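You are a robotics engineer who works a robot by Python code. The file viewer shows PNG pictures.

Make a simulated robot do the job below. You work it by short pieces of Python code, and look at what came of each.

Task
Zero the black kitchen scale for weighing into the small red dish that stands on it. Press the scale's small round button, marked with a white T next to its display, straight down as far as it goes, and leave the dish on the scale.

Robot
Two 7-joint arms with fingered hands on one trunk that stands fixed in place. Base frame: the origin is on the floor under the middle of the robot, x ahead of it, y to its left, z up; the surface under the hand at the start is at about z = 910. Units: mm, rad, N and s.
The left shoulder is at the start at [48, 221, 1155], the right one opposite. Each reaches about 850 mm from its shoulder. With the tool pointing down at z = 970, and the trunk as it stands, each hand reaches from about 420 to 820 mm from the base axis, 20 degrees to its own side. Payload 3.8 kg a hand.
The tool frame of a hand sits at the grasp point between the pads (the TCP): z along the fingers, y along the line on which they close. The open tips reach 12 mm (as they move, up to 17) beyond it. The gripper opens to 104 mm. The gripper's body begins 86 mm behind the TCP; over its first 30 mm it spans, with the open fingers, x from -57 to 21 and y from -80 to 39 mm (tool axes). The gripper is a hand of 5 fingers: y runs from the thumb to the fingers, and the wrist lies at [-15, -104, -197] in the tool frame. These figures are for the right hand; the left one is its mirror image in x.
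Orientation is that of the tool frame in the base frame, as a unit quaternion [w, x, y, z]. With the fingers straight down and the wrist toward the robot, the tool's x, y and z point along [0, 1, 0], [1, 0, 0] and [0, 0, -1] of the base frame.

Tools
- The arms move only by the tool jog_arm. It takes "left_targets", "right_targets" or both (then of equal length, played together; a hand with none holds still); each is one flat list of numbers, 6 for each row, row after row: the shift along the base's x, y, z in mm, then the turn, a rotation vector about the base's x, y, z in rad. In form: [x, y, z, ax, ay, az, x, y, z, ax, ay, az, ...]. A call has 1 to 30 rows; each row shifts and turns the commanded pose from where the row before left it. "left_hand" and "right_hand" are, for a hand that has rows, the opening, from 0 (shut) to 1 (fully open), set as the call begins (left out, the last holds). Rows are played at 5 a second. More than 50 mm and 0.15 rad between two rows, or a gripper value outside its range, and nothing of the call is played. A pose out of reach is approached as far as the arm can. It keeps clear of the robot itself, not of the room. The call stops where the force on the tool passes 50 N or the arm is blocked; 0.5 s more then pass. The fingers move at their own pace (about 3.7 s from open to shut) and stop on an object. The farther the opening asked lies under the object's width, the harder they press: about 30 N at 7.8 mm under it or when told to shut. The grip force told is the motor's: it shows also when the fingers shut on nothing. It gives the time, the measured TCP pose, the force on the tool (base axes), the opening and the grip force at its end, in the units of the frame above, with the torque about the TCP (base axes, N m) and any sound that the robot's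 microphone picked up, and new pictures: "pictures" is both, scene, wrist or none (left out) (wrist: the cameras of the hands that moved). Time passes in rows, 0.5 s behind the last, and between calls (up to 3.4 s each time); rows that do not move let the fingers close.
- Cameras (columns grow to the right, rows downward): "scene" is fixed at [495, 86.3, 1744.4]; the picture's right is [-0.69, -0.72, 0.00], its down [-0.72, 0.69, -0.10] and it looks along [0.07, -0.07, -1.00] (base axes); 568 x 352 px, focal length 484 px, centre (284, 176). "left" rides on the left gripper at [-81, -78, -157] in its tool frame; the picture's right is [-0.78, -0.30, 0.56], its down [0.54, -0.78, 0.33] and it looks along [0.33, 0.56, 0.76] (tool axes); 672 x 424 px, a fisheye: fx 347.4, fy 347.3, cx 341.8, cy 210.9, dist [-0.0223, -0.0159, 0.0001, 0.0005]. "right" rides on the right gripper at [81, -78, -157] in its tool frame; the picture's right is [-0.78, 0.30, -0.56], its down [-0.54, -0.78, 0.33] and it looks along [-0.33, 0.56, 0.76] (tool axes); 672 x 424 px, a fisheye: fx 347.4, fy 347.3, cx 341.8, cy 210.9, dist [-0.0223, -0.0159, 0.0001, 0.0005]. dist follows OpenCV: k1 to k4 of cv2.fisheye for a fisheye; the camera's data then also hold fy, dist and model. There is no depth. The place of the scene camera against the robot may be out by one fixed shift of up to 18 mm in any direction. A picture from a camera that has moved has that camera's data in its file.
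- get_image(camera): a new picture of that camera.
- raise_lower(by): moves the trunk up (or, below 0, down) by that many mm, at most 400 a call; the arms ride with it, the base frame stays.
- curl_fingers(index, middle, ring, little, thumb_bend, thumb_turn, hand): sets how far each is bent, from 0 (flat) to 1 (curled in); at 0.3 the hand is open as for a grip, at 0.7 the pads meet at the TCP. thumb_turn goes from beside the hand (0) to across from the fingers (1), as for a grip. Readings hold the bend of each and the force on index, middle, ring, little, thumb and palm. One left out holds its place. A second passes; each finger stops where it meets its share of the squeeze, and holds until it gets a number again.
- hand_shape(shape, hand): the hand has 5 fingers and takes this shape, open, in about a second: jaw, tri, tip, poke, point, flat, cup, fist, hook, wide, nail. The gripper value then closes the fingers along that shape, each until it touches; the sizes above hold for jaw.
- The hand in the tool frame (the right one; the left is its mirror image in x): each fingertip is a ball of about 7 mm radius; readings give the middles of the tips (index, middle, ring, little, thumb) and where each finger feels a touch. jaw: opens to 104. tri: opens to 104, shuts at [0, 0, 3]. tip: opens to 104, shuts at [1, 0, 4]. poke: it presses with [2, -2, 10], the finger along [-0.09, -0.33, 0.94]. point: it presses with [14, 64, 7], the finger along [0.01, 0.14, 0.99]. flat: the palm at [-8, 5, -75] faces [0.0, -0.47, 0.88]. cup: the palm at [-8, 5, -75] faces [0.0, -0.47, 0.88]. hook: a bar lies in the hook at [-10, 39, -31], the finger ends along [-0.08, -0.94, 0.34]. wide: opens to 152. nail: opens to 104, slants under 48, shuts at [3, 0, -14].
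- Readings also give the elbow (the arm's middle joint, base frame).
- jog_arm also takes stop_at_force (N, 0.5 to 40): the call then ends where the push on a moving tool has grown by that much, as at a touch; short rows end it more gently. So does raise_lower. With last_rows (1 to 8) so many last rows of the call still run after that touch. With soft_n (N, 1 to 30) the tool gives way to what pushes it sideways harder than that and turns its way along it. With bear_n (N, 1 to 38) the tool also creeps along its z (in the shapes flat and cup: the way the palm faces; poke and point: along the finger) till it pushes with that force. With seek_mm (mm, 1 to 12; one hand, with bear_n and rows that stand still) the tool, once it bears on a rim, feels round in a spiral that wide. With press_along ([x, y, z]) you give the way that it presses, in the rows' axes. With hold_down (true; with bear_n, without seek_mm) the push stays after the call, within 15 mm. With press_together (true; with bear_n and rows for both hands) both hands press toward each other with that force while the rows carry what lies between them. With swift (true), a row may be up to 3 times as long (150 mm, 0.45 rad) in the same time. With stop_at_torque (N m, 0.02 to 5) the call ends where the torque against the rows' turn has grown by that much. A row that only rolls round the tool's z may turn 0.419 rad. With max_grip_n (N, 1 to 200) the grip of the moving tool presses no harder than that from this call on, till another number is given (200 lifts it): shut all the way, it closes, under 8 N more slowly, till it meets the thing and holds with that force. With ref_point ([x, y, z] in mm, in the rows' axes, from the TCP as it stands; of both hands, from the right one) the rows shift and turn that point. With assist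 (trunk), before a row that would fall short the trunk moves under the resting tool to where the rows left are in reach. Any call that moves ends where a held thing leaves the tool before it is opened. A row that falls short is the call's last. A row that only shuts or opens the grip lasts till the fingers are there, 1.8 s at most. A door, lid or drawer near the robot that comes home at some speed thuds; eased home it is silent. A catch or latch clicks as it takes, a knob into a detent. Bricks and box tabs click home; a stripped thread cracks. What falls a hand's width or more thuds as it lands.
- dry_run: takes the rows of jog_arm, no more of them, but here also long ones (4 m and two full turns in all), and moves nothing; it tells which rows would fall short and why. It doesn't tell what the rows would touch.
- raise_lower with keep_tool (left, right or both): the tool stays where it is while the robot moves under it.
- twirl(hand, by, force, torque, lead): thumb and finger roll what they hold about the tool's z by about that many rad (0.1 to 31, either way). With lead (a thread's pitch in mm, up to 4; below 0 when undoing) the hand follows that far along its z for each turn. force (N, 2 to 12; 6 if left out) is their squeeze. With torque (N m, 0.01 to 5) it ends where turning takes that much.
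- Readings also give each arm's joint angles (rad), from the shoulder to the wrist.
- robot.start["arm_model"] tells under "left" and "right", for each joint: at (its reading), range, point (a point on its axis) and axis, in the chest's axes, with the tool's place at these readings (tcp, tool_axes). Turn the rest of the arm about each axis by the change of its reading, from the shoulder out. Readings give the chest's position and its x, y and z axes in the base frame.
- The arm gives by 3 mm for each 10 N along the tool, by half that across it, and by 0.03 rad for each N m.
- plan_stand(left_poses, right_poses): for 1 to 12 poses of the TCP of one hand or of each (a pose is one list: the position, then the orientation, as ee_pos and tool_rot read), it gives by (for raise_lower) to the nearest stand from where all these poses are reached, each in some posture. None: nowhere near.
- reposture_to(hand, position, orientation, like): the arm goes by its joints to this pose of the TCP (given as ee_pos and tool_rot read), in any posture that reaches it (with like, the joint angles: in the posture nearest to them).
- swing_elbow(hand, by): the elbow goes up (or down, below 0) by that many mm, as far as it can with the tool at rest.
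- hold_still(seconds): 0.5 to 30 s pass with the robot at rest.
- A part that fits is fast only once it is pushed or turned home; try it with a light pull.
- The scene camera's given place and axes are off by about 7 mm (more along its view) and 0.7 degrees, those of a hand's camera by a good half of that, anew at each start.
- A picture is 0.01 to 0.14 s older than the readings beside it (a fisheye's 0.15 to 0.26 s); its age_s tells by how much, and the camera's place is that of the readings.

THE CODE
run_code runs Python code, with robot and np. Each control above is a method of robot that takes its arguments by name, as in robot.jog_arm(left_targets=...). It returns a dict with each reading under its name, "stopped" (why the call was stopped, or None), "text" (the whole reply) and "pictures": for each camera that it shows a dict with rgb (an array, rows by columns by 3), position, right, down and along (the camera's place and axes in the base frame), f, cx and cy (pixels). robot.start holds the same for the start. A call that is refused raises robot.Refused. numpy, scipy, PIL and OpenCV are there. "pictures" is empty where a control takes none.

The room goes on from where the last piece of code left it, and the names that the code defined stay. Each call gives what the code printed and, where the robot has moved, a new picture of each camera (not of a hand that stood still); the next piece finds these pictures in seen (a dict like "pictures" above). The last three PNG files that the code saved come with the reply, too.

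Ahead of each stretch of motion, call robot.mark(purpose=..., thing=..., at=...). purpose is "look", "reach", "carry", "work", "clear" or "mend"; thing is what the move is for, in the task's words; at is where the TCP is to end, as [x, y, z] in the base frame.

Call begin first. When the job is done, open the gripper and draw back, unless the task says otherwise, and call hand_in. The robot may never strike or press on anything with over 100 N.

Request:
begin()

```text
The code runs in /workdir/runs/start0.
time: 0.0
left_ee_pos: [544.2, 253.3, 1182.1]
left_tool_rot: [0.0, 0.706, 0.708, 0.0]
left_ft_force: [0.3, -0.1, 1.2]
left_moment: [0.0, 0.0, 0.0]
left_opening: 103.6
left_finger_force: 0.0
left_shape: jaw
left_bend: [0.3, 0.3, 0.3, 0.3, 0.3, 0.97]
left_finger forces: [0.1, 0.1, 0.1, 0.0, 0.0, 0.0]
left_fingertips: [[-5.8, 57.6, 3.0], [11.2, 59.2, 4.6], [27.9, 60.2, -0.3], [43.5, 57.3, -19.0], [-0.5, -59.5, 2.1]]
left_joint angles: [1.452, 0.696, -0.501, 1.702, 0.927, -1.963, 0.508]
left_elbow: [280.6, 397.9, 1123.4]
right_ee_pos: [521.7, -168.8, 1167.9]
right_tool_rot: [0.0, 0.707, 0.707, 0.0]
right_ft_force: [-0.1, -0.8, -0.4]
right_moment: [-0.01, 0.03, 0.02]
right_opening: 103.7
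right_finger_force: 0.1
right_shape: jaw
right_bend: [0.3, 0.3, 0.3, 0.3, 0.3, 0.97]
right_finger forces: [0.1, 0.0, 0.1, 0.0, 0.0, 0.0]
right_fingertips: [[6.0, 57.8, 2.6], [-11.0, 59.5, 4.5], [-28.7, 59.0, 0.1], [-43.0, 56.3, -18.9], [-0.3, -58.5, 2.6]]
right_joint angles: [1.642, 0.744, -0.855, 1.827, -2.023, 1.859, -2.309]
right_elbow: [281.3, -400.7, 1159.9]
trunk travel left (down, up): [-232.0, 224.0]
chest position: [8.2, 0.7, 1159.8]
chest axes: [[0.9912, 0.0004, -0.1324], [-0.0004, 1.0, 0.0], [0.1324, 0.0001, 0.9912]]
at 0 s; pictures: scene, right, left
```

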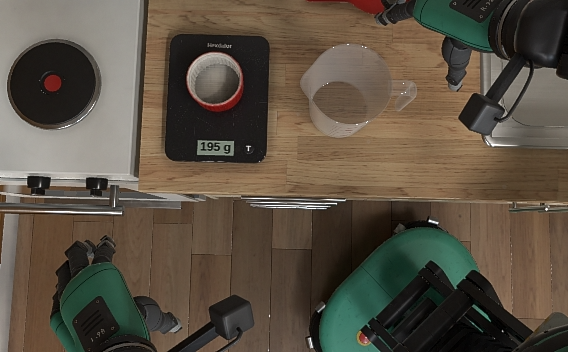

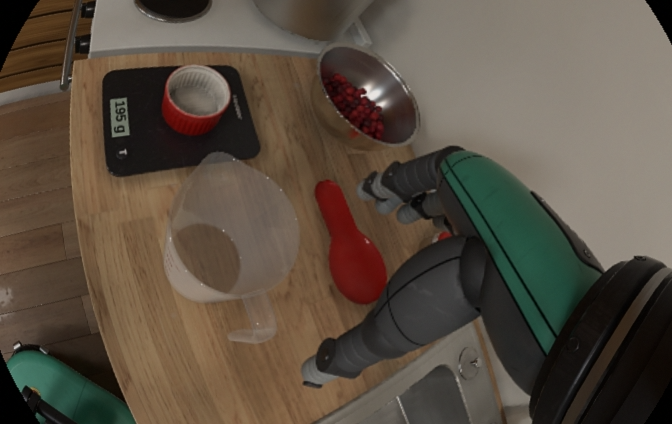

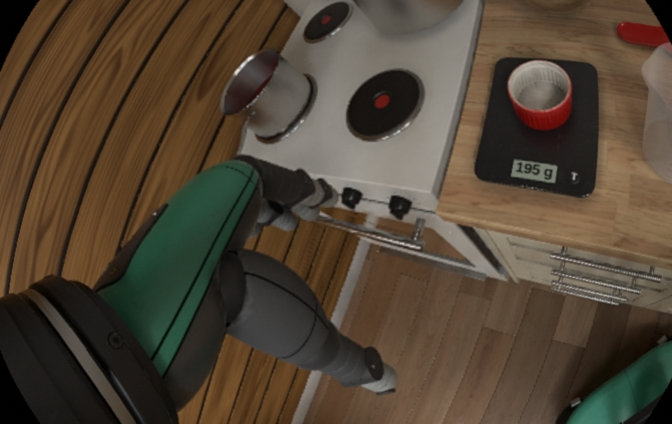

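```python
from PIL import Image
import cv2
S=robot.start
print(S.keys())
P=S['pictures']
for k,v in P.items():
    print(k,{a:(b if a!='rgb' else b.shape) for a,b in v.items()})
def crop(p,c,r,name,s=10):
    im=Image.fromarray(np.array(p['rgb']).astype(np.uint8))
    x0,y0=int(c[0]-r),int(c[1]-r)
    im=im.crop((x0,y0,x0+2*r,y0+2*r)).resize((2*r*s,2*r*s),Image.BICUBIC)
    im.save(name); print(name,x0,y0,s)
crop(P['scene'],(240,140),40,'a.png')
crop(P['right'],(125,145),40,'b.png')
crop(P['left'],(565,170),40,'c.png')
print(S['arm_model'])
```

```text
dict_keys(['stopped', 'text', 'time', 'left_ee_pos', 'left_tool_rot', 'left_ft_force', 'left_moment', 'left_opening', 'left_finger_force', 'left_shape', 'left_bend', 'left_finger forces', 'left_fingertips', 'left_joint angles', 'left_elbow', 'right_ee_pos', 'right_tool_rot', 'right_ft_force', 'right_moment', 'right_opening', 'right_finger_force', 'right_shape', 'right_bend', 'right_finger forces', 'right_fingertips', 'right_joint angles', 'right_elbow', 'trunk travel left (down, up)', 'chest position', 'chest axes', 'pictures', 'arm_model'])
scene {'position': array([ 495. ,   86.3, 1744.4]), 'right': array([-0.6944, -0.7196,  0.    ]), 'down': array([-0.7162,  0.6911, -0.0973]), 'along': array([ 0.07  , -0.0675, -0.9953]), 'f': 483.6, 'cx': 284.0, 'cy': 176.0, 'age_s': 0.093, 'rgb': (352, 568, 3)}
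right {'position': array([ 444. ,  -88.5, 1324.6]), 'right': array([ 0.2973, -0.7756,  0.5568]), 'down': array([-0.7765, -0.5357, -0.3315]), 'along': array([ 0.5554, -0.3339, -0.7616]), 'f': 347.4, 'cx': 341.8, 'cy': 210.9, 'fy': 347.3, 'dist': array([-0.0223, -0.0159,  0.0001,  0.0005]), 'model': 'fisheye', 'age_s': 0.183, 'rgb': (424, 672, 3)}
left {'position': array([ 465.7,  170.7, 1338.4]), 'right': array([-0.2953, -0.776 , -0.5574]), 'down': array([-0.777 ,  0.5345, -0.3324]), 'along': array([ 0.5559,  0.335 , -0.7608]), 'f': 347.4, 'cx': 341.8, 'cy': 210.9, 'fy': 347.3, 'dist': array([-0.0223, -0.0159,  0.0001,  0.0005]), 'model': 'fisheye', 'age_s': 0.22, 'rgb': (424, 672, 3)}
a.png 200 100 10
b.png 85 105 10
c.png 525 130 10
{'left': {'at': [1.45264, 0.69604, -0.50143, 1.7017, 0.92729, -1.96315, 0.50841], 'range': [[-1.15192, 2.96706], [-0.40143, 2.56563], [-2.56563, 2.56563], [0.03491, 2.51327], [-2.86234, 2.86234], [-2.00713, 2.00713], [-3.00197, 3.00197]], 'point': [[39.6, 152.1, 0.2], [39.6, 221.1, 0.2], [106.4, 277.3, -7.7], [274.3, 397.4, -1.4], [330.3, 367.6, 87.2], [398.7, 267.4, 274.4], [437.3, 267.4, 235.2]], 'axis': [[0.0, -1.0, 0.0], [0.1176, 0.0, 0.9931], [-0.762, -0.6412, 0.0902], [0.5018, -0.6729, -0.5435], [-0.3063, 0.4494, -0.8392], [-0.346, -0.8738, -0.3416], [-0.7023, -0.0002, 0.7119]], 'slides': [False, False, False, False, False, False, False], 'tcp': [528.3, 252.4, 92.7], 'tool_axes': [[-0.0005, 1.0, -0.0002], [0.9912, 0.0006, 0.1325], [0.1325, -0.0002, -0.9912]]}, 'right': {'at': [1.6427, 0.74264, -0.85469, 1.82771, -2.02371, 1.85878, -2.3089], 'range': [[-1.15192, 2.96706], [-0.40143, 2.56563], [-2.56563, 2.56563], [0.03491, 2.51327], [-2.86234, 2.86234], [-2.00713, 2.00713], [-3.00197, 3.00197]], 'point': [[39.6, -152.1, 0.2], [39.6, -221.1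, 0.2], [104.0, -280.4, 4.9], [267.9, -402.2, 36.2], [319.6, -342.9, 111.7], [377.5, -184.7, 257.8], [416.1, -184.7, 218.7]], 'axis': [[0.0, -1.0, 0.0], [0.0721, 0.0, -0.9974], [0.7348, -0.6762, 0.0531], [-0.4971, -0.4836, 0.7204], [0.2596, 0.7093, 0.6553], [-0.5269, 0.6727, -0.5194], [0.7022, 0.0003, -0.712]], 'slides': [False, False, False, False, False, False, False], 'tcp': [507.1, -169.6, 76.1], 'tool_axes': [[-0.0004, 1.0, 0.0], [0.9912, 0.0004, 0.1323], [0.1323, 0.0, -0.9912]]}}
at 0 s; pictures: a.png, b.png, c.png
```

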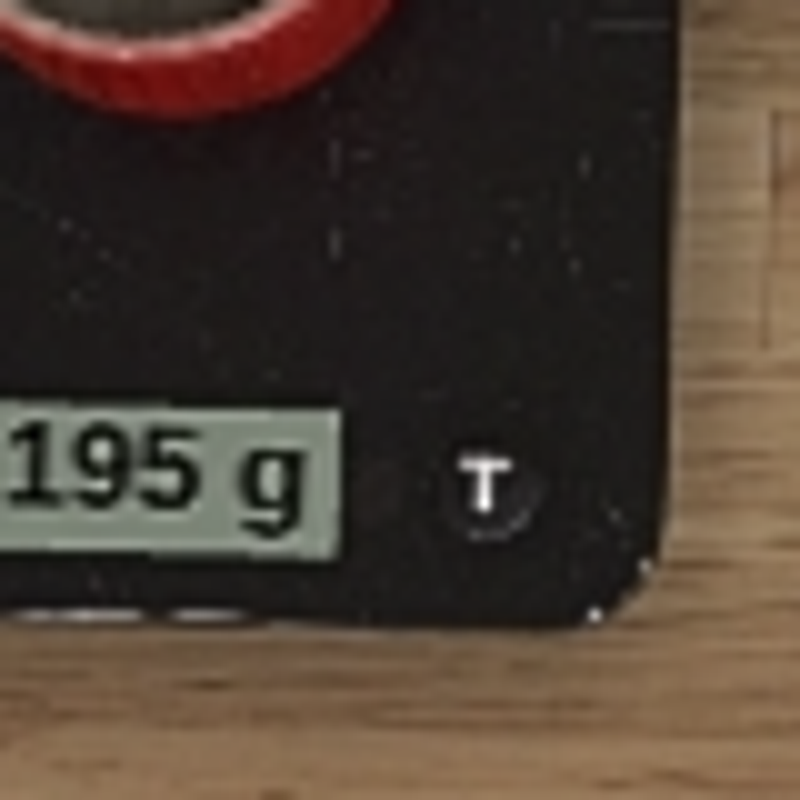

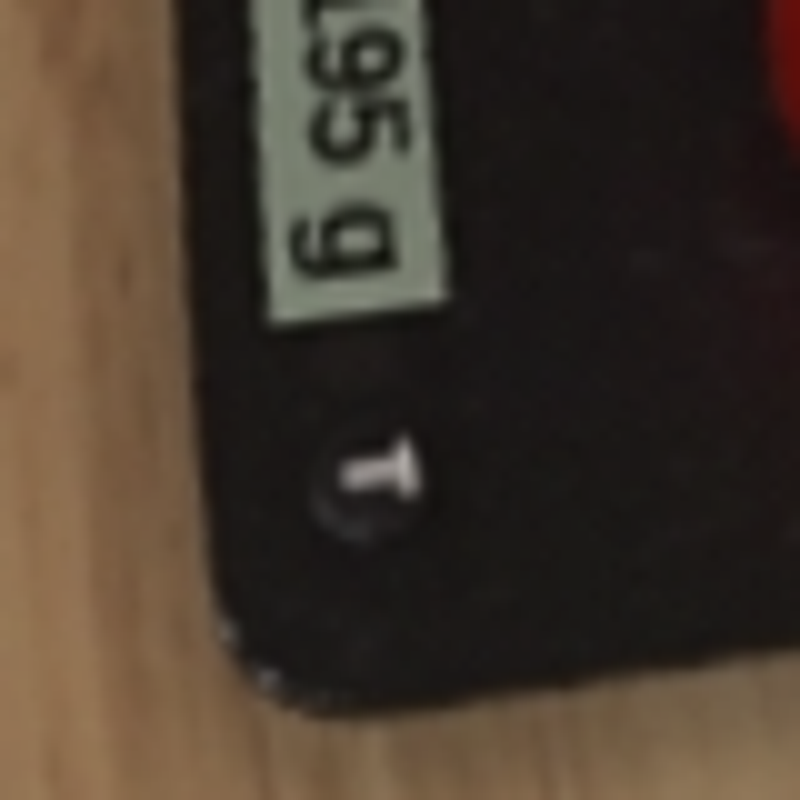

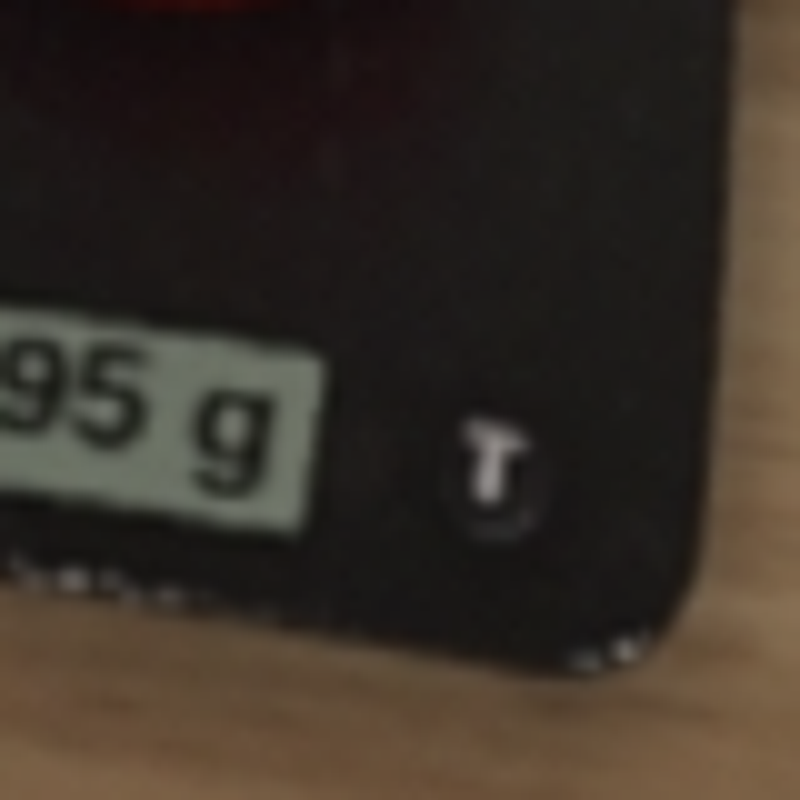

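```python
def ray(p,u,v):
    x=(u-p['cx'])/p['f']; y=(v-p['cy'])/p.get('fy',p['f'])
    if p.get('model')=='fisheye':
        td=np.hypot(x,y); k=p['dist']; t=td
        for i in range(30):
            t=td/(1+k[0]*t**2+k[1]*t**4+k[2]*t**6+k[3]*t**8)
        d=np.array([x/td*np.sin(t),y/td*np.sin(t),np.cos(t)])
    else: d=np.array([x,y,1.])
    d=d[0]*p['right']+d[1]*p['down']+d[2]*p['along']
    return np.array(p['position']),d/np.linalg.norm(d)
def proj(p,X):
    d=np.array(X,float)-p['position']; x,y,z=d@p['right'],d@p['down'],d@p['along']
    if p.get('model')=='fisheye':
        r=np.hypot(x,y); t=np.arctan2(r,z);k=p['dist']
        td=t*(1+k[0]*t**2+k[1]*t**4+k[2]*t**6+k[3]*t**8)
        return np.array([p['cx']+p['f']*td*x/r,p['cy']+p['fy']*td*y/r])
    return np.array([p['cx']+p['f']*x/z,p['cy']+p['f']*y/z])
def tri(rs):
    A=np.zeros((3,3));b=np.zeros(3)
    for o,d in rs:
        M=np.eye(3)-np.outer(d,d);A+=M;b+=M@o
    X=np.linalg.solve(A,b)
    return X.round(1),[round(float(np.linalg.norm(np.cross(X-o,d))),1) for o,d in rs]
def onz(r,z):
    o,d=r; return (o+d*(z-o[2])/d[2]).round(1)
pts={'T':{'scene':(248.1,147.9),'right':(122.3,151.8),'left':(573.8,175.8)},
'dTR':{'scene':(233.7,140.6),'right':(129.5,134.5),'left':(557.3,165.1)},
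'dBR':{'scene':(233.3,155.3),'right':(111.6,137.1),'left':(554.8,182.9)}}
for n,q in pts.items():
    rs={k:ray(P[k],*q[k]) for k in q}
    print(n,tri(list(rs.values())),tri([rs['left'],rs['right']]),[onz(r,935) for r in rs.values()])
print('dish',tri([ray(P['scene'],214,79),ray(P['right'],198,90),ray(P['left'],540,85)]))
print('jug spout',tri([ray(P['scene'],301,82),ray(P['right'],217,153),ray(P['left'],643,68)]))
print('jug rim centre',tri([ray(P['scene'],349,84),ray(P['right'],235,228)]))
print('jug bottom centre',tri([ray(P['scene'],339,108),ray(P['right'],204,262)]))
for uv in [(170,34),(270,36),(267,163),(164,160)]: print(onz(ray(P['scene'],*uv),930))
for uv in [(140,192),(560,201)]: print(onz(ray(P['scene'],*uv),910))
Image.fromarray(P['scene']['rgb']).resize((1704,1056),Image.BICUBIC).save('a.png')
```

```text
T (array([624.4,  41.7, 912.2]), [7.8, 2.8, 8.3]) (array([617.3,  42.1, 920. ]), [4.0, 4.0]) [array([628.4,  41.9, 935. ]), array([615. ,  37.2, 935. ]), array([607.8,  47.6, 935. ])]
dTR (array([651.8,  50.7, 909.1]), [7.6, 3.1, 8.5]) (array([643.8,  50.9, 917.8]), [4.2, 4.2]) [array([654.4,  50.9, 935. ]), array([639.8,  45. , 935. ]), array([632.2,  56.8, 935. ])]
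dBR (array([633.2,  68.9, 909.4]), [7.8, 2.9, 8.5]) (array([625.8,  68.8, 917.6]), [4.1, 4.1]) [array([636.7,  68.6, 935. ]), array([622.3,  62.1, 935. ]), array([615. ,  73.9, 935. ])]
dish (array([741.8,   4.9, 954.3]), [7.3, 4.3, 8.8])
jug spout (array([ 620.3,  -74.6, 1045.1]), [7.1, 3.3, 7.7])
jug rim centre (array([ 575.8, -126.7, 1030.2]), [3.5, 3.5])
jug bottom centre (array([ 573.8, -127.4,  886.2]), [2.2, 2.2])
[869.    1.4 930. ]
[ 745.5 -121.5  930. ]
[588.2  36.4 930. ]
[713.4 158.7 930. ]
[706.5 228.1 910. ]
[ 191.9 -282.8  910. ]
at 0 s; pictures: a.png
```

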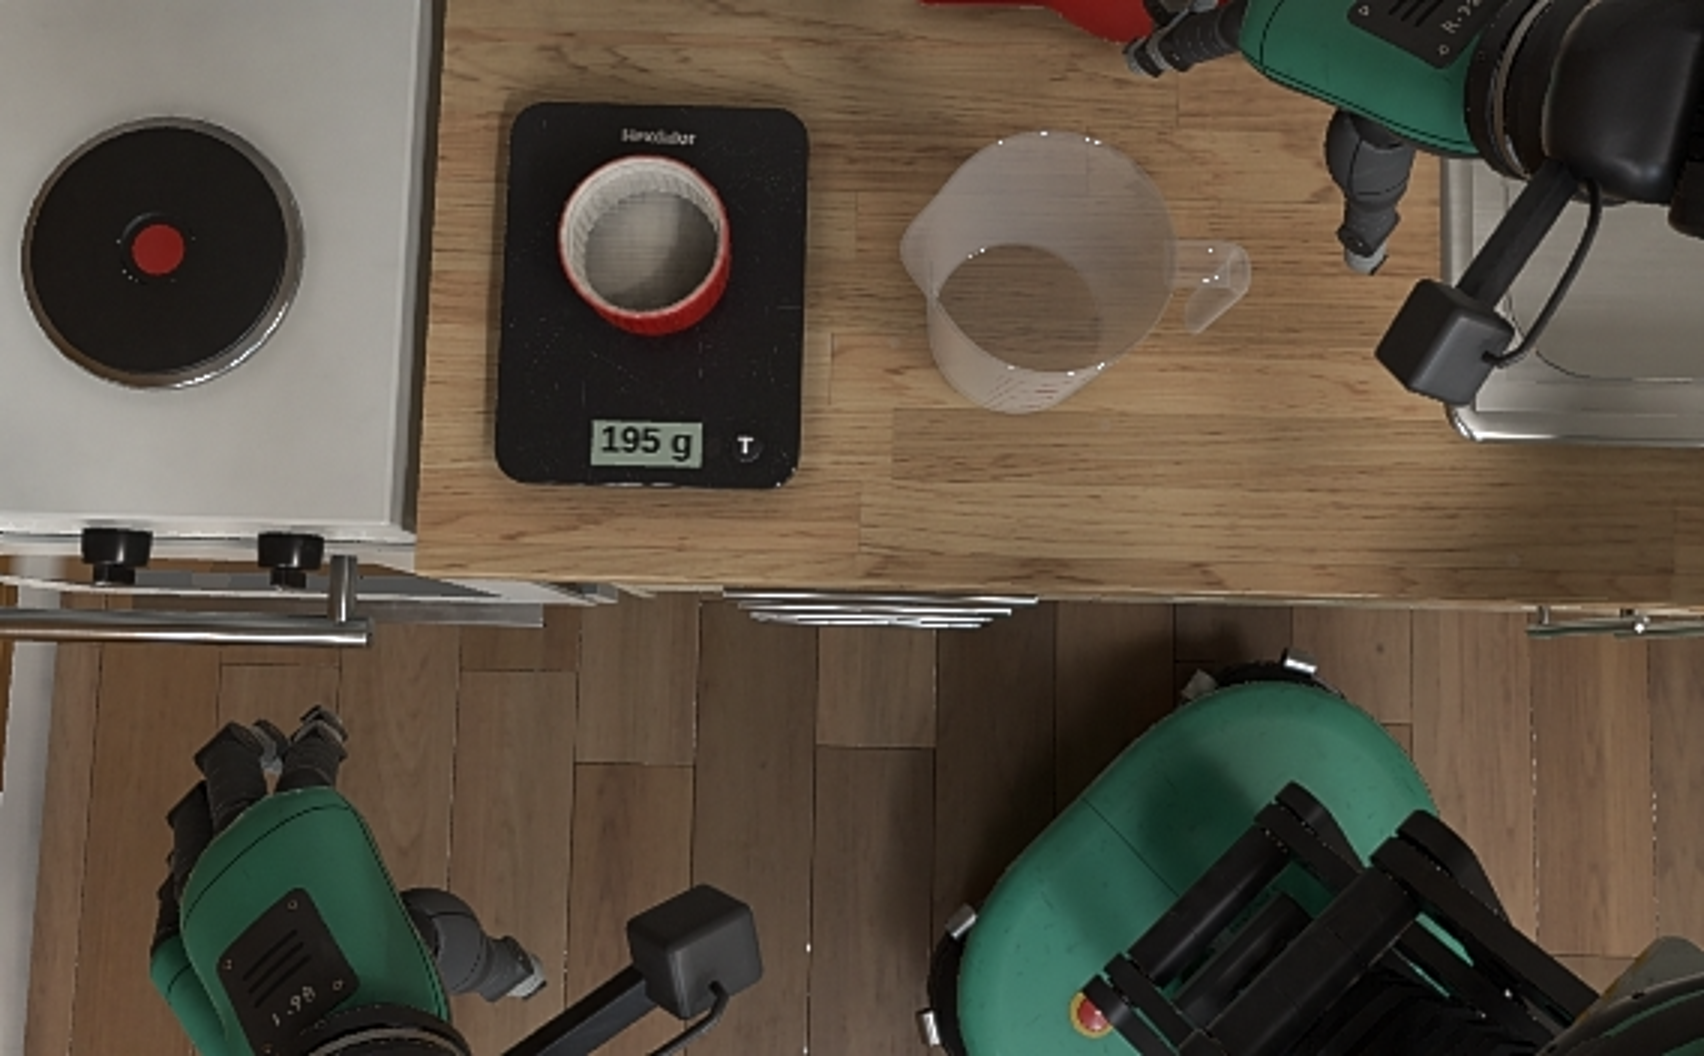

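```python
from scipy.spatial.transform import Rotation as Rot
robot.mark(purpose="reach",thing="the scale's T button",at=[617,44,1000])
r=robot.hand_shape(shape='poke',hand='left')
print(r['text'])
print(robot.dry_run(left_targets=[73,-209,-182,0,0,-0.5, 0,0,-75,0,0,0])['text'])
```

```text
time: 1.6
left_ee_pos: [544.2, 253.1, 1182.1]
left_tool_rot: [0.0, 0.706, 0.708, 0.0]
left_ft_force: [0.4, 0.5, -0.2]
left_moment: [0.0, 0.02, -0.01]
left_opening: 0.1
left_finger_force: 0.2
left_shape: poke
left_bend: [0.6, 0.9, 0.92, 0.92, 0.0, 0.06]
left_finger forces: [0.0, 0.0, 0.0, 0.0, 0.1, 0.0]
left_fingertips: [[-0.1, 12.8, 5.6], [8.6, -2.9, -42.8], [25.1, -6.5, -50.2], [37.5, -10.0, -55.2], [-38.3, 40.0, -31.1]]
left_joint angles: [1.452, 0.696, -0.501, 1.702, 0.927, -1.963, 0.51]
left_elbow: [280.7, 394.4, 1118.9]
right_ee_pos: [521.5, -169.0, 1167.9]
right_tool_rot: [0.0, 0.707, 0.707, 0.0]
right_ft_force: [-0.4, 0.0, 0.1]
right_moment: [-0.02, 0.01, 0.02]
right_opening: 103.7
right_finger_force: 0.1
right_shape: jaw
right_bend: [0.3, 0.3, 0.3, 0.3, 0.3, 0.97]
right_finger forces: [0.1, 0.0, 0.0, 0.1, 0.0, 0.0]
right_fingertips: [[6.0, 57.8, 2.6], [-11.0, 59.5, 4.5], [-28.7, 59.0, 0.1], [-43.0, 56.3, -18.9], [-0.3, -58.5, 2.6]]
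right_joint angles: [1.642, 0.744, -0.855, 1.827, -2.023, 1.859, -2.309]
right_elbow: [281.3, -400.7, 1159.9]
trunk travel left (down, up): [-232.0, 224.0]
chest position: [8.1, 0.7, 1159.8]
chest axes: [[0.9912, 0.0, -0.1324], [0.0, 1.0, 0.0], [0.1324, 0.0, 0.9912]]
every row is in reach
left fingertips at the last pose, as now bent (base frame): [[629.0, 37.0, 919.0], [619.0, 53.0, 968.0], [623.0, 69.0, 975.0], [627.0, 82.0, 980.0], [635.0, -8.0, 956.0]]
at 2 s; pictures: scene, left
```

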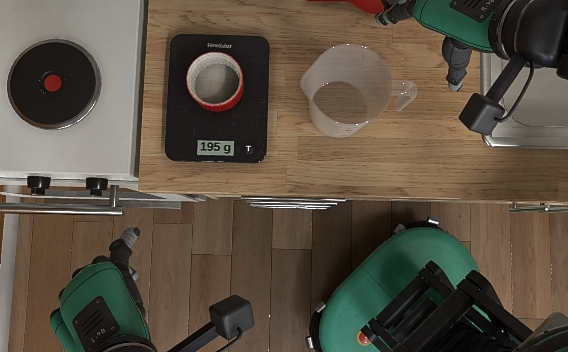

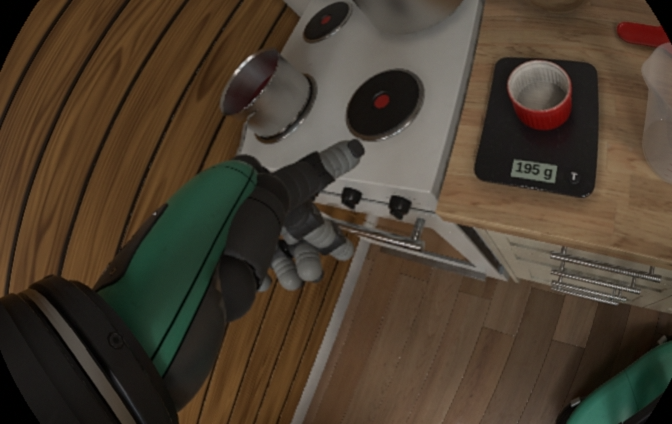

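```python
def Rq(q): return Rot.from_quat([q[1],q[2],q[3],q[0]])
R0=Rq(r['left_tool_rot']); p0=np.array(r['left_ee_pos'])
fd=np.array([0.09,-0.33,0.94]); fd/=np.linalg.norm(fd)
a=R0.apply(fd); ax=np.cross(a,[0,0,-1]); ax=ax/np.linalg.norm(ax)*np.arccos(-a[2])
R1=Rot.from_rotvec([0,0,-0.45])*Rot.from_rotvec(ax)*R0
press=np.array([-2,-2,10.])
p1=np.array([615,44,985.])-R1.apply(press)
dr=(R1*R0.inv()).as_rotvec()
print(p1,dr,'cam',p1+R1.apply([-81,-78,-157]),'wrist',p1+R1.apply([15,-104,-197]))
n=12
t=np.linspace(0,1,n+1); s=3*t**2-2*t**3
c=np.array([p0[0]+0.85*(p1[0]-p0[0]),p0[1]+0.85*(p1[1]-p0[1]),p1[2]+110])
path=np.array([(1-u)**2*p0+2*u*(1-u)*c+u*u*p1 for u in s])
rows=np.hstack([np.diff(path,axis=0),np.outer(np.diff(s),dr)])
print(np.linalg.norm(rows[:,:3],axis=1).max())
d=robot.dry_run(left_targets=rows.ravel().tolist()+[0,0,-70,0,0,0]); print(d['text'])
if d['text'].startswith('every row is in reach'):
    robot.mark(purpose="reach",thing="the scale's T button",at=p1.round(1).tolist())
    r=robot.jog_arm(left_targets=rows.ravel().tolist())
    print(r['text'])
```

```text
[615.01864439  47.23168469 994.87703733] [-0.16513705 -0.31077927 -0.44539252] cam [ 471.52740961   40.9303059  1123.96831576] wrist [ 481.54825778  145.69903816 1144.34220451]
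37.950860984666484
every row is in reach
left fingertips at the last pose, as now bent (base frame): [[628.0, 40.0, 923.0], [606.0, 65.0, 963.0], [608.0, 83.0, 967.0], [610.0, 97.0, 969.0], [625.0, 5.0, 970.0]]
time: 4.5
left_ee_pos: [616.3, 46.4, 993.9]
left_tool_rot: [0.166, 0.834, 0.524, 0.049]
left_ft_force: [-0.5, 0.2, -1.3]
left_moment: [-0.02, 0.0, 0.01]
left_opening: 0.1
left_finger_force: 0.0
left_shape: poke
left_bend: [0.71, 0.93, 0.95, 0.96, 1.0, 1.0]
left_finger forces: [0.1, 0.0, 0.0, 0.0, 0.1, 0.0]
left_fingertips: [[-2.0, 0.1, 2.7], [9.1, -2.9, -47.0], [25.1, -6.5, -54.9], [36.4, -8.1, -62.7], [-5.0, -2.1, -40.9]]
left_joint angles: [1.045, 0.557, -0.773, 1.763, 0.742, -1.08, 0.45]
left_elbow: [266.6, 356.6, 1014.9]
right_ee_pos: [521.4, -169.3, 1168.1]
right_tool_rot: [0.0, 0.707, 0.707, 0.0]
right_ft_force: [0.7, -0.1, -0.4]
right_moment: [0.01, 0.0, 0.01]
right_opening: 103.7
right_finger_force: 0.0
right_shape: jaw
right_bend: [0.3, 0.3, 0.3, 0.3, 0.3, 0.97]
right_finger forces: [0.0, 0.0, 0.1, 0.1, 0.0, 0.0]
right_fingertips: [[6.0, 57.8, 2.6], [-11.0, 59.5, 4.5], [-28.7, 59.0, 0.1], [-43.0, 56.3, -18.9], [-0.3, -58.5, 2.6]]
right_joint angles: [1.641, 0.744, -0.855, 1.829, -2.023, 1.857, -2.309]
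right_elbow: [280.9, -403.9, 1162.4]
left joints allow a turn about the tool's z of: [2.094, -1.571]
trunk travel left (down, up): [-232.0, 224.0]
chest position: [8.9, -0.0, 1160.3]
chest axes: [[0.9913, 0.0, -0.1316], [0.0, 1.0, 0.0], [0.1316, 0.0, 0.9913]]
at 4 s; pictures: scene, left
```

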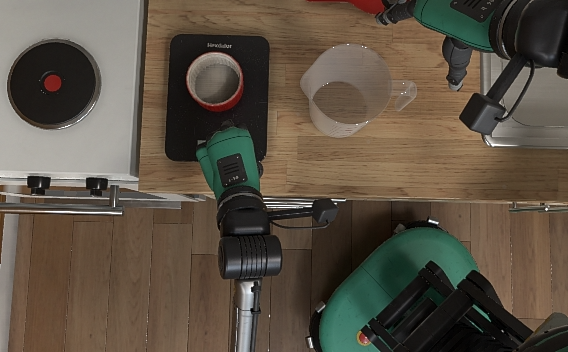

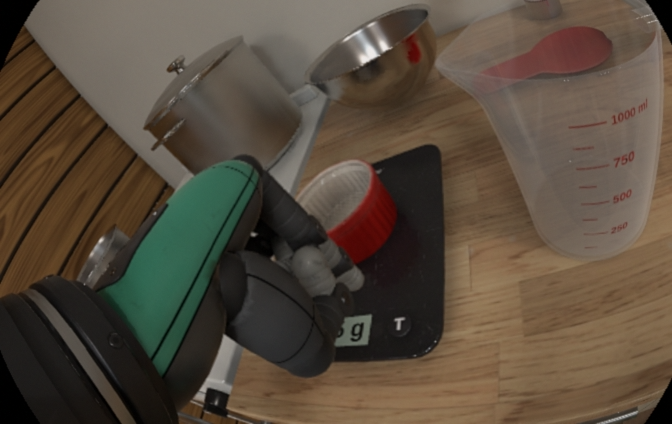

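```python
g=robot.get_image(camera='left'); L1=g['pictures']['left']; print(g['text'])
g2=robot.get_image(camera='right'); Rr1=g2['pictures']['right']
Rc=Rq(r['left_tool_rot']); pc=np.array(r['left_ee_pos'])
tip=pc+Rc.apply(r['left_fingertips'][0]); print('tip',tip,proj(L1,tip),proj(Rr1,tip))
print(L1['position'],seen['left']['position'])
crop(L1,(380,305),50,'a.png',10)
crop(Rr1,(135,135),50,'b.png',10)
print(tri([ray(L1,399.5,324),ray(P['left'],*pts['T']['left'])]))
```

```text
taken
tip [616.18390673  43.97108647 991.57903007] [347.51608136 275.2696147 ] [120.16749174 122.44216645]
[ 472.9   39.2 1123.5] [ 472.9   39.2 1123.5]
a.png 330 255 10
b.png 85 85 10
(array([610.5,  45.2, 929.9]), [1.1, 1.1])
at 4 s; pictures: a.png, b.png
```

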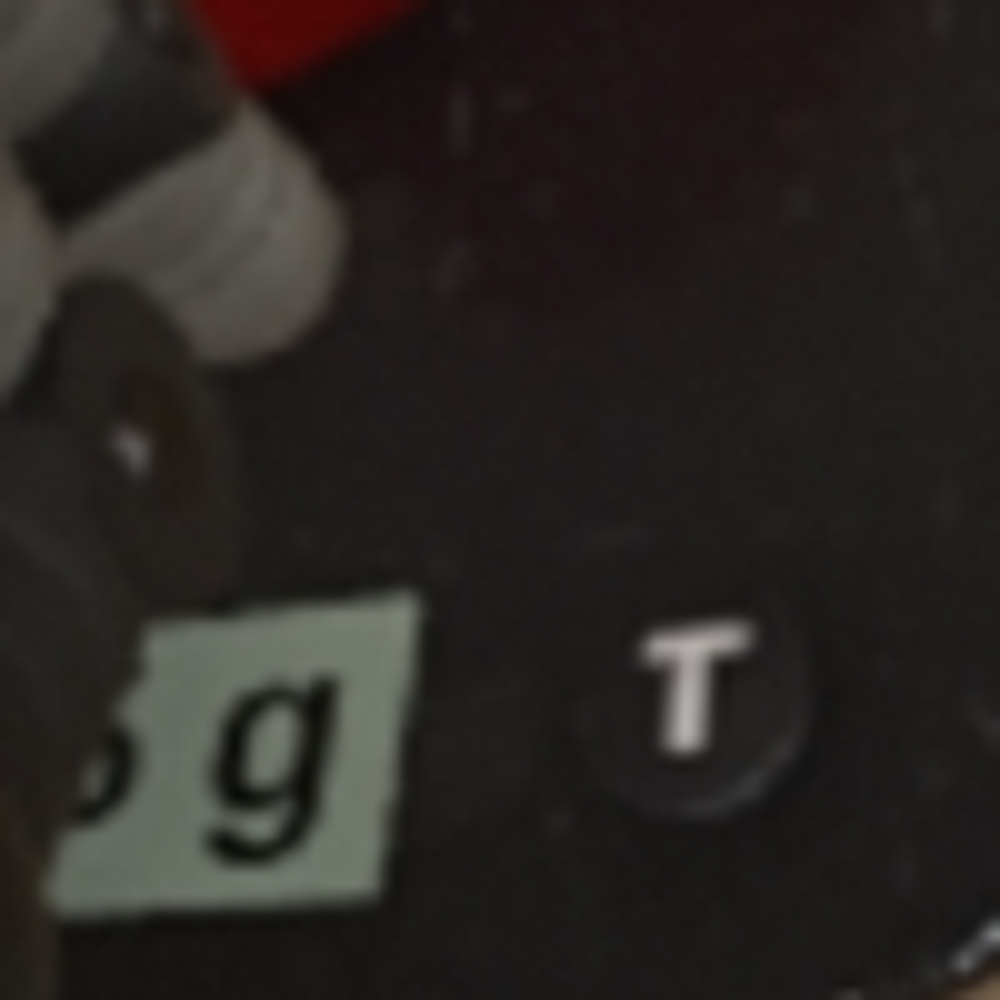

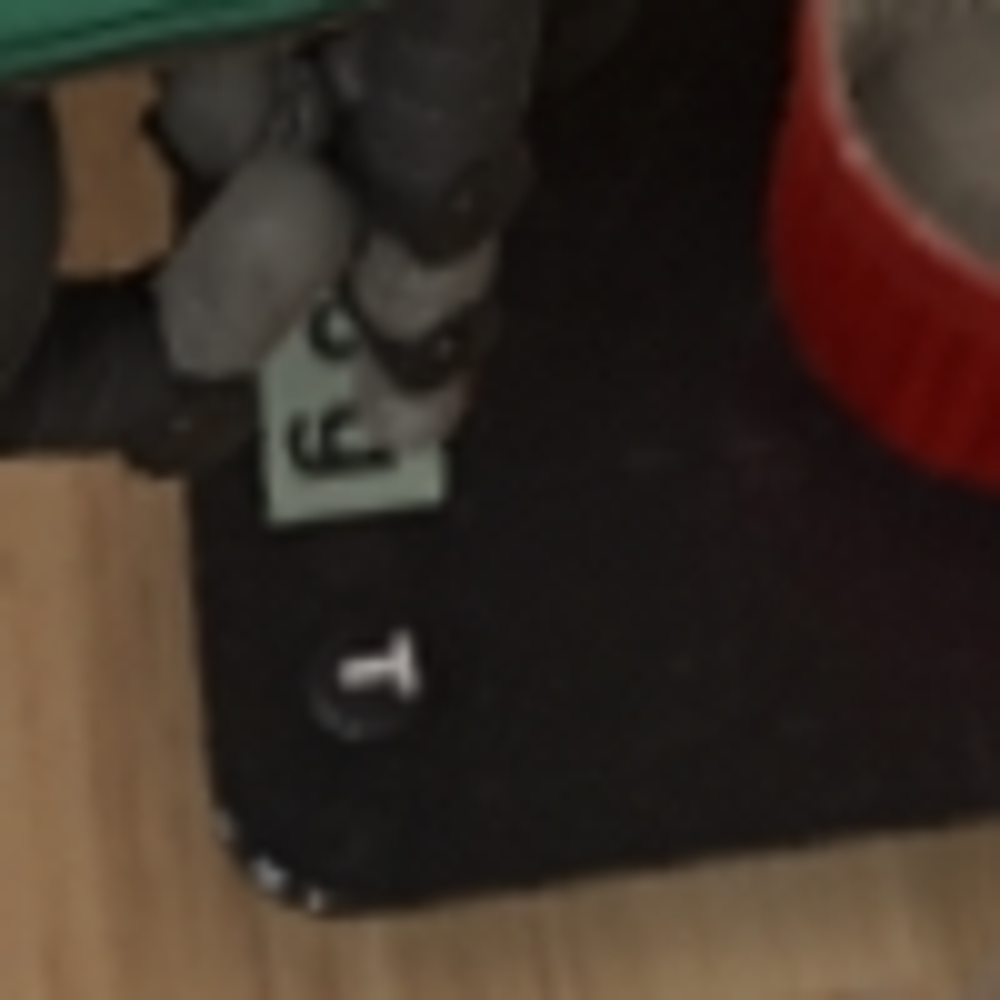

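```python
print(tri([ray(L1,398.7-3.6,323.3-2.4),ray(Rr1,122.3-5.5,151.3-.6)]))
from scipy.optimize import least_squares
def adj(p,e):
    M=np.array([p['right'],p['down'],p['along']]).T
    M2=M@Rot.from_rotvec(e[3:]).as_matrix()
    q=dict(p); q['position']=p['position']+M@e[:3]; q['right'],q['down'],q['along']=M2.T
    return q
obs=[]
ci={'left':0,'right':1,'scene':2}
for j,n_ in enumerate(['T','dTR','dBR']):
    for k in ci: obs.append((ci[k],P[k],j,pts[n_][k],0.7))
obs+=[(0,L1,0,(398.7,323.3),0.7),(0,L1,1,(371.6,313.7),0.7),(0,L1,2,(367.5,344.1),0.7),
      (0,L1,tip.copy(),(351.5,278),1.5),(1,Rr1,tip.copy(),(126,123),1.2)]
def solve():
    def res(x):
        E=x[:18].reshape(3,6); X=x[18:].reshape(3,3); o=[]
        for c_,p,j,uv,sg in obs:
            o+=list((proj(adj(p,E[c_]),X[j] if isinstance(j,int) else j)-uv)/sg)
        o+=list((E/np.array([[3]*3+[.006]*3]*2+[[10]*3+[.01]*3])).ravel())
        return o
    s=least_squares(res,np.r_[np.zeros(18),610,45,930,637,54,928,620,72,928])
    print(s.x[18:].reshape(3,3).round(1),s.x[:18].reshape(3,6).round(3),np.round(s.fun,1),np.sqrt(np.diag(np.linalg.inv(s.jac.T@s.jac)))[18:21])
    return s.x
x=solve()
```

```text
(array([612.6,  44.6, 933.7]), [0.6, 0.6])
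[[613.5  44.4 931.7]
 [639.6  53.3 928.9]
 [622.   70.6 928.7]] [[-1.876e+00 -1.270e+00 -1.932e+00  3.000e-03 -1.000e-03 -6.000e-03]
 [-3.133e+00 -3.130e-01 -2.212e+00  2.000e-03 -6.000e-03 -1.000e-03]
 [ 5.170e+00  7.558e+00  1.796e+00 -6.000e-03  4.000e-03 -1.000e-03]] [ 0.2 -0.2  0.  -0.2 -0.1 -0.  -0.2 -0.1 -0.2 -0.  -0.   0.3 -0.  -0.3
  0.   0.1  0.2 -0.2  0.1  0.2  0.2 -0.2 -0.1  0.2 -0.4  0.  -0.5  0.2
 -0.6 -0.4 -0.6  0.6 -0.2 -1.  -1.  -0.1 -0.7  0.3 -1.  -0.1  0.5  0.8
  0.2 -0.6  0.4 -0.1] [2.13783641 0.84769857 2.96508179]
at 4 s; pictures: none, as the robot has not moved
```

```python
dl=np.array([613.3,44.5,951])-tip
robot.mark(purpose="reach",thing="the scale's T button",at=(pc+dl).round(1).tolist())
rows=[list(dl*w)+[0,0,0] for w in (0.25,0.35,0.28,0.12)]
r=robot.jog_arm(left_targets=np.ravel(rows).tolist())
print(r['left_ee_pos'],r['left_tool_rot'],r['left_ft_force'],r['left_fingertips'][0])
L2=robot.get_image(camera='left')['pictures']['left'];Rr2=robot.get_image(camera='right')['pictures']['right']
Rc=Rq(r['left_tool_rot']); pc=np.array(r['left_ee_pos'])
tip=pc+Rc.apply(r['left_fingertips'][0]); print('tip',tip,proj(adj(L2,x[:6]),tip),proj(adj(Rr2,x[6:12]),tip),'T',proj(adj(L2,x[:6]),x[18:21]))
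crop(L2,(360,290),40,'a.png',10)
crop(Rr2,(125,145),40,'b.png',10)
```

```text
[612.6, 47.0, 954.1] [0.166, 0.834, 0.524, 0.049] [0.2, -0.5, -0.2] [-2.0, 0.1, 2.7]
tip [612.48390673  44.57108647 951.77903007] [352.97544934 279.69870735] [121.96739406 143.579898  ] T [369.87212992 295.02658148]
a.png 320 250 10
b.png 85 105 10
at 6 s; pictures: scene, left, a.png, b.png
```

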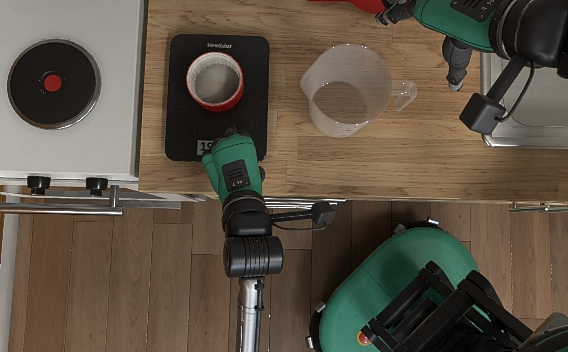

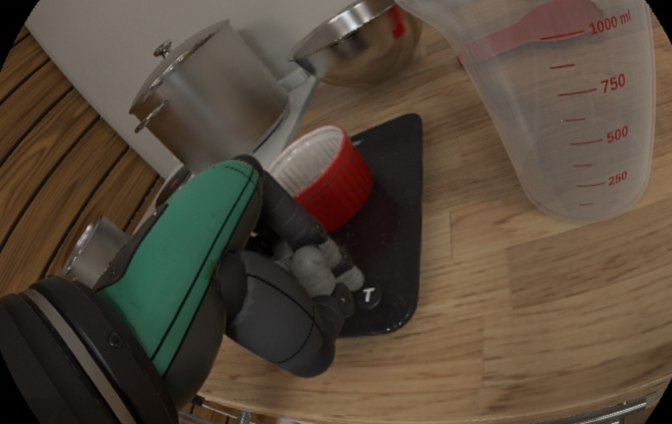

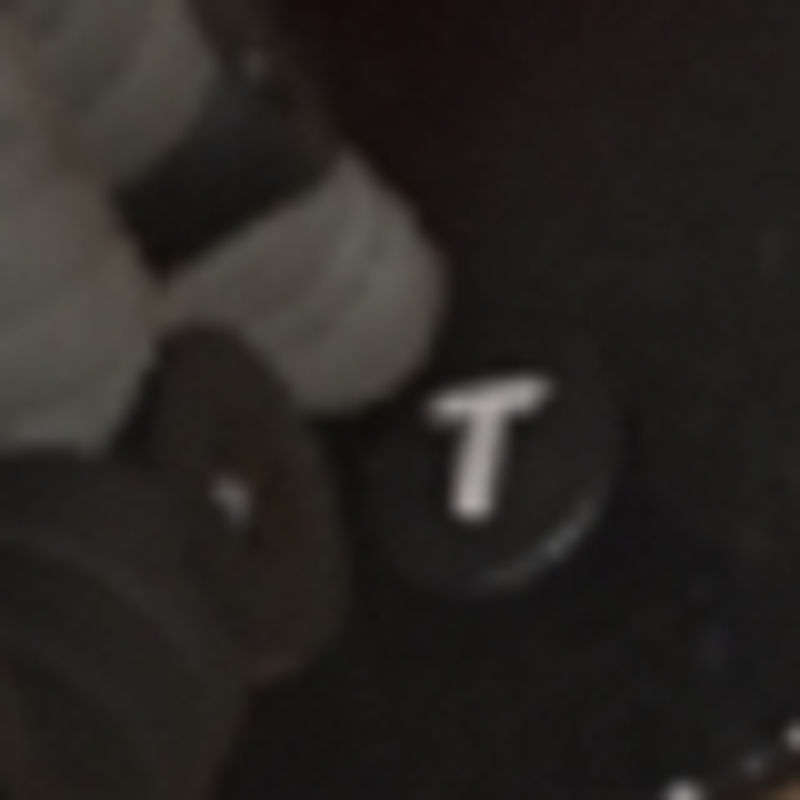

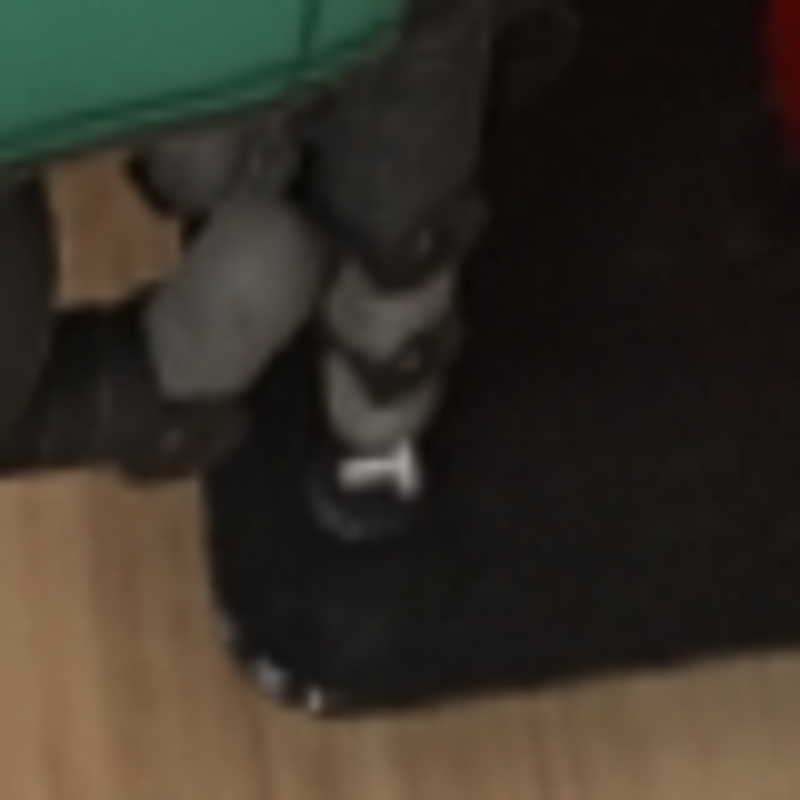

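```python
robot.mark(purpose="work",thing="the scale's T button",at=[613,47,931])
rows=[[0.3,0,-4,0,0,0],[0.3,0,-4,0,0,0],[0,0,-2,0,0,0]]+[[0,0,-1.3,0,0,0]]*13
r=robot.jog_arm(left_targets=np.ravel(rows).tolist(),stop_at_force=8,pictures='wrist')
print(r['text'])
rp=r
if r['stopped']:
    robot.mark(purpose="clear",thing="the scale's T button",at=(np.array(r['left_ee_pos'])+[0,0,60]).round(1).tolist())
    r=robot.jog_arm(left_targets=np.ravel([[0,0,z,0,0,0] for z in (8,16,22,14)]).tolist())
    print(r['text'][:400])
crop(rp['pictures']['left'],(360,290),40,'a.png',10)
```

```text
time: 9.4
left_ee_pos: [613.3, 46.5, 937.4]
left_tool_rot: [0.171, 0.833, 0.523, 0.052]
left_ft_force: [0.9, -0.2, 2.1]
left_moment: [0.02, 0.0, -0.03]
left_opening: 0.1
left_finger_force: 0.0
left_shape: poke
left_bend: [0.71, 0.93, 0.95, 0.96, 1.0, 1.0]
left_finger forces: [1.7, 0.0, 0.0, 0.1, 0.1, 0.0]
left_fingertips: [[-2.0, 0.1, 2.7], [9.1, -2.9, -47.0], [25.1, -6.5, -54.9], [36.4, -8.1, -62.7], [-5.0, -2.1, -40.9]]
left_touch: [[-2.6, -2.3, 7.8], -, -, -, -]
left_joint angles: [0.93, 0.571, -0.794, 1.756, 0.667, -0.962, 0.452]
left_elbow: [246.2, 361.5, 991.6]
right_ee_pos: [520.8, -170.0, 1168.1]
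right_tool_rot: [0.0, 0.707, 0.707, 0.0]
right_ft_force: [0.1, -0.3, -0.7]
right_moment: [0.02, 0.05, -0.02]
right_opening: 103.7
right_finger_force: 0.1
right_shape: jaw
right_bend: [0.3, 0.3, 0.3, 0.3, 0.3, 0.97]
right_finger forces: [0.1, 0.0, 0.1, 0.0, 0.0, 0.1]
right_fingertips: [[6.0, 57.8, 2.6], [-11.0, 59.5, 4.5], [-28.7, 59.0, 0.1], [-43.0, 56.3, -18.9], [-0.3, -58.5, 2.6]]
right_joint angles: [1.641, 0.744, -0.855, 1.829, -2.023, 1.857, -2.309]
right_elbow: [278.7, -402.3, 1160.0]
left joints allow a turn about the tool's z of: [2.269, -2.094]
trunk travel left (down, up): [-233.0, 223.0]
chest position: [8.6, -0.1, 1160.2]
chest axes: [[0.9913, -0.0001, -0.1314], [0.0001, 1.0, 0.0], [0.1314, -0.0001, 0.9913]]
heard: click
stopped in row 14 (left hand): the force on the tool changed by as much as was asked; the commanded pose now lies on the row's line, as far along as the tool got
time: 10.7
left_ee_pos: [613.6, 46.6, 995.9]
left_tool_rot: [0.167, 0.835, 0.523, 0.049]
left_ft_force: [-0.3, 0.6, -1.1]
left_moment: [0.02, 0.02, 0.01]
left_opening: 0.1
left_finger_force: 0.2
left_shape: poke
left_bend: [0.71, 0.93, 0.95, 0.96, 1.0, 1.0]
left_finger forces: [0.0, 0.0, 0.0, 0.0, 0.0, 0.0]
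left_fingertips: [[-3.6, -1.1, 1.9], [9.1, -2.9, -47.0], [25.1, -6.5, -54.9], [36.4, -8.1, 
a.png 320 250 10
at 11 s; pictures: scene, left, a.png
```

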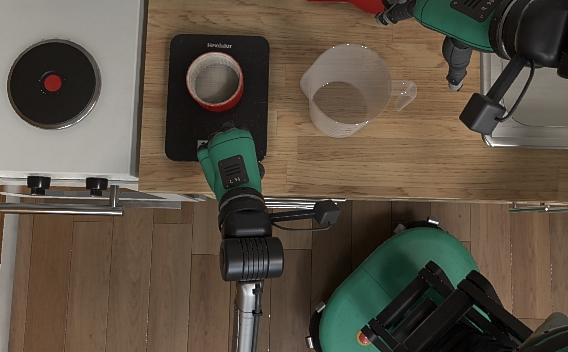

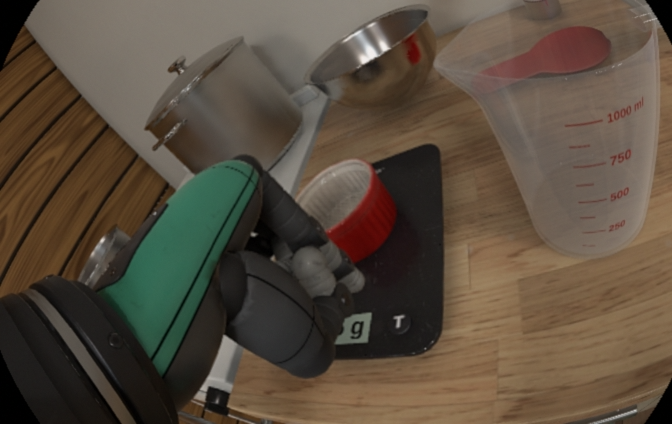

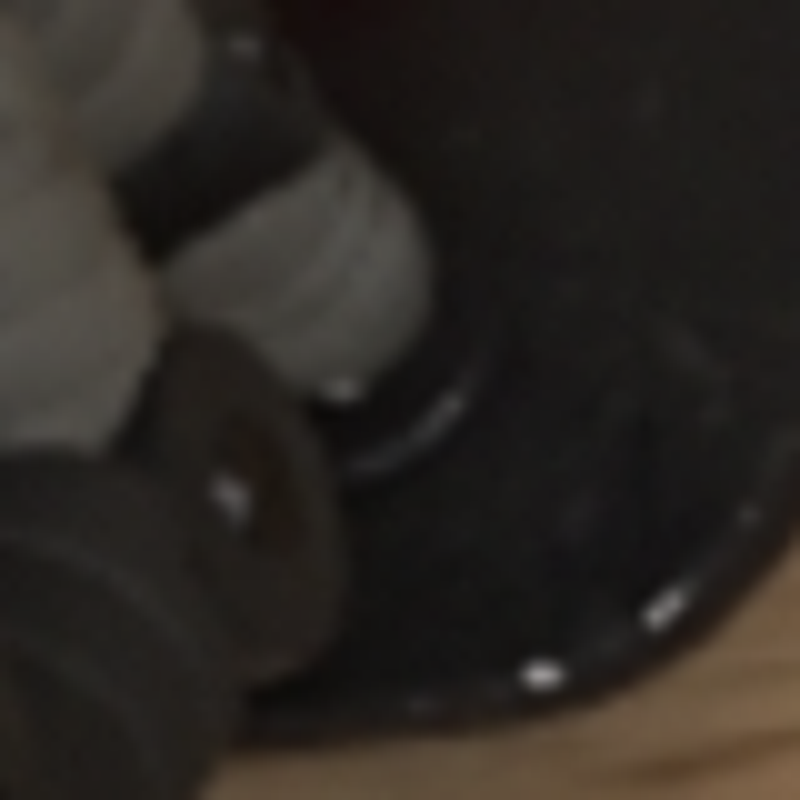

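```python
L3=robot.get_image(camera='left')['pictures']['left'];Rr3=robot.get_image(camera='right')['pictures']['right']
crop(L3,(365,320),40,'a.png',10)
crop(Rr3,(125,125),40,'b.png',10)
```

```text
a.png 325 280 10
b.png 85 85 10
at 11 s; pictures: a.png, b.png
```

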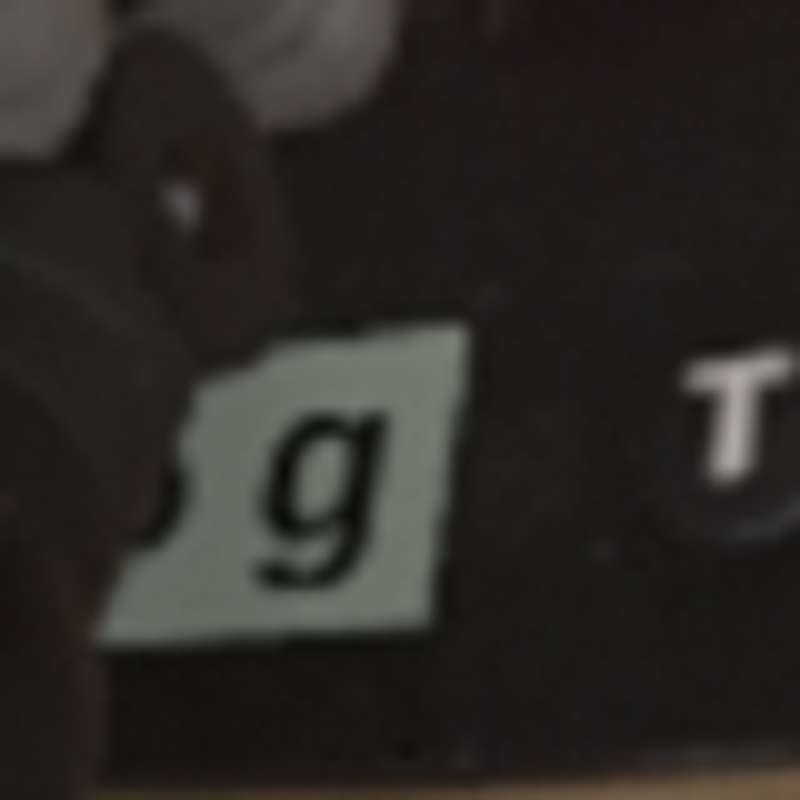

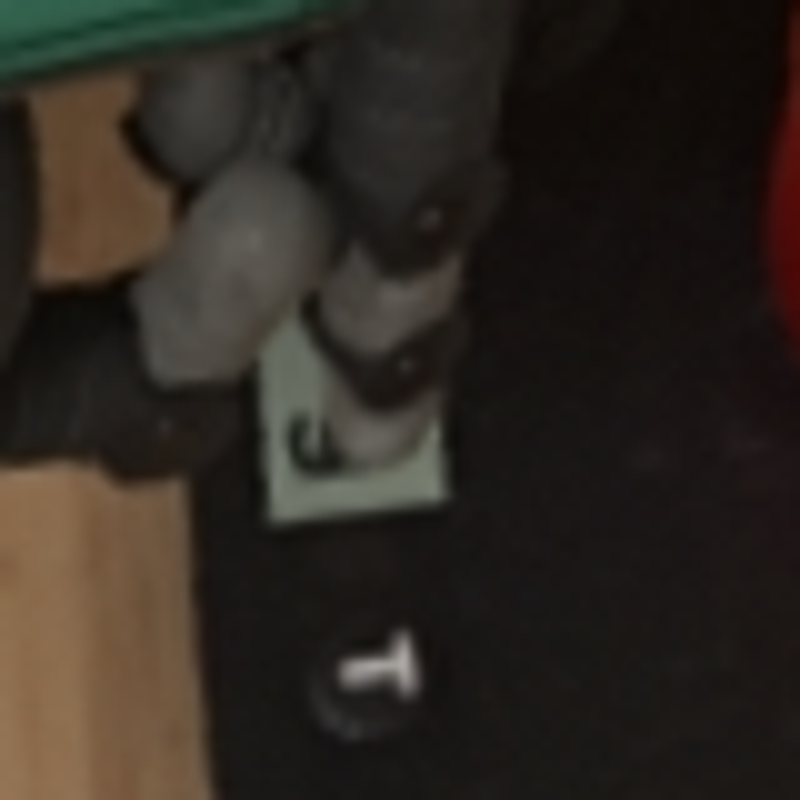

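```python
h=robot.hold_still(seconds=1.0); print([l for l in h['text'].split('\n') if 'heard' in l or l.startswith('time')])
S3=robot.get_image(camera='scene')['pictures']['scene']; L4=robot.get_image(camera='left')['pictures']['left']
def cr(p,b,s): 
    im=Image.fromarray(p['rgb']).crop(b); return np.array(im.resize((im.width*s,im.height*s),Image.BICUBIC))
Image.fromarray(np.hstack([cr(p,(188,130,218,165),16) for p in (P['scene'],seen['scene'],S3)])).save('a.png')
Image.fromarray(np.hstack([cr(p,(325,305,375,350),10) for p in (L1,L3,L4)])).save('b.png')
```

```text
['time: 11.7']
at 12 s; pictures: scene, a.png, b.png
```

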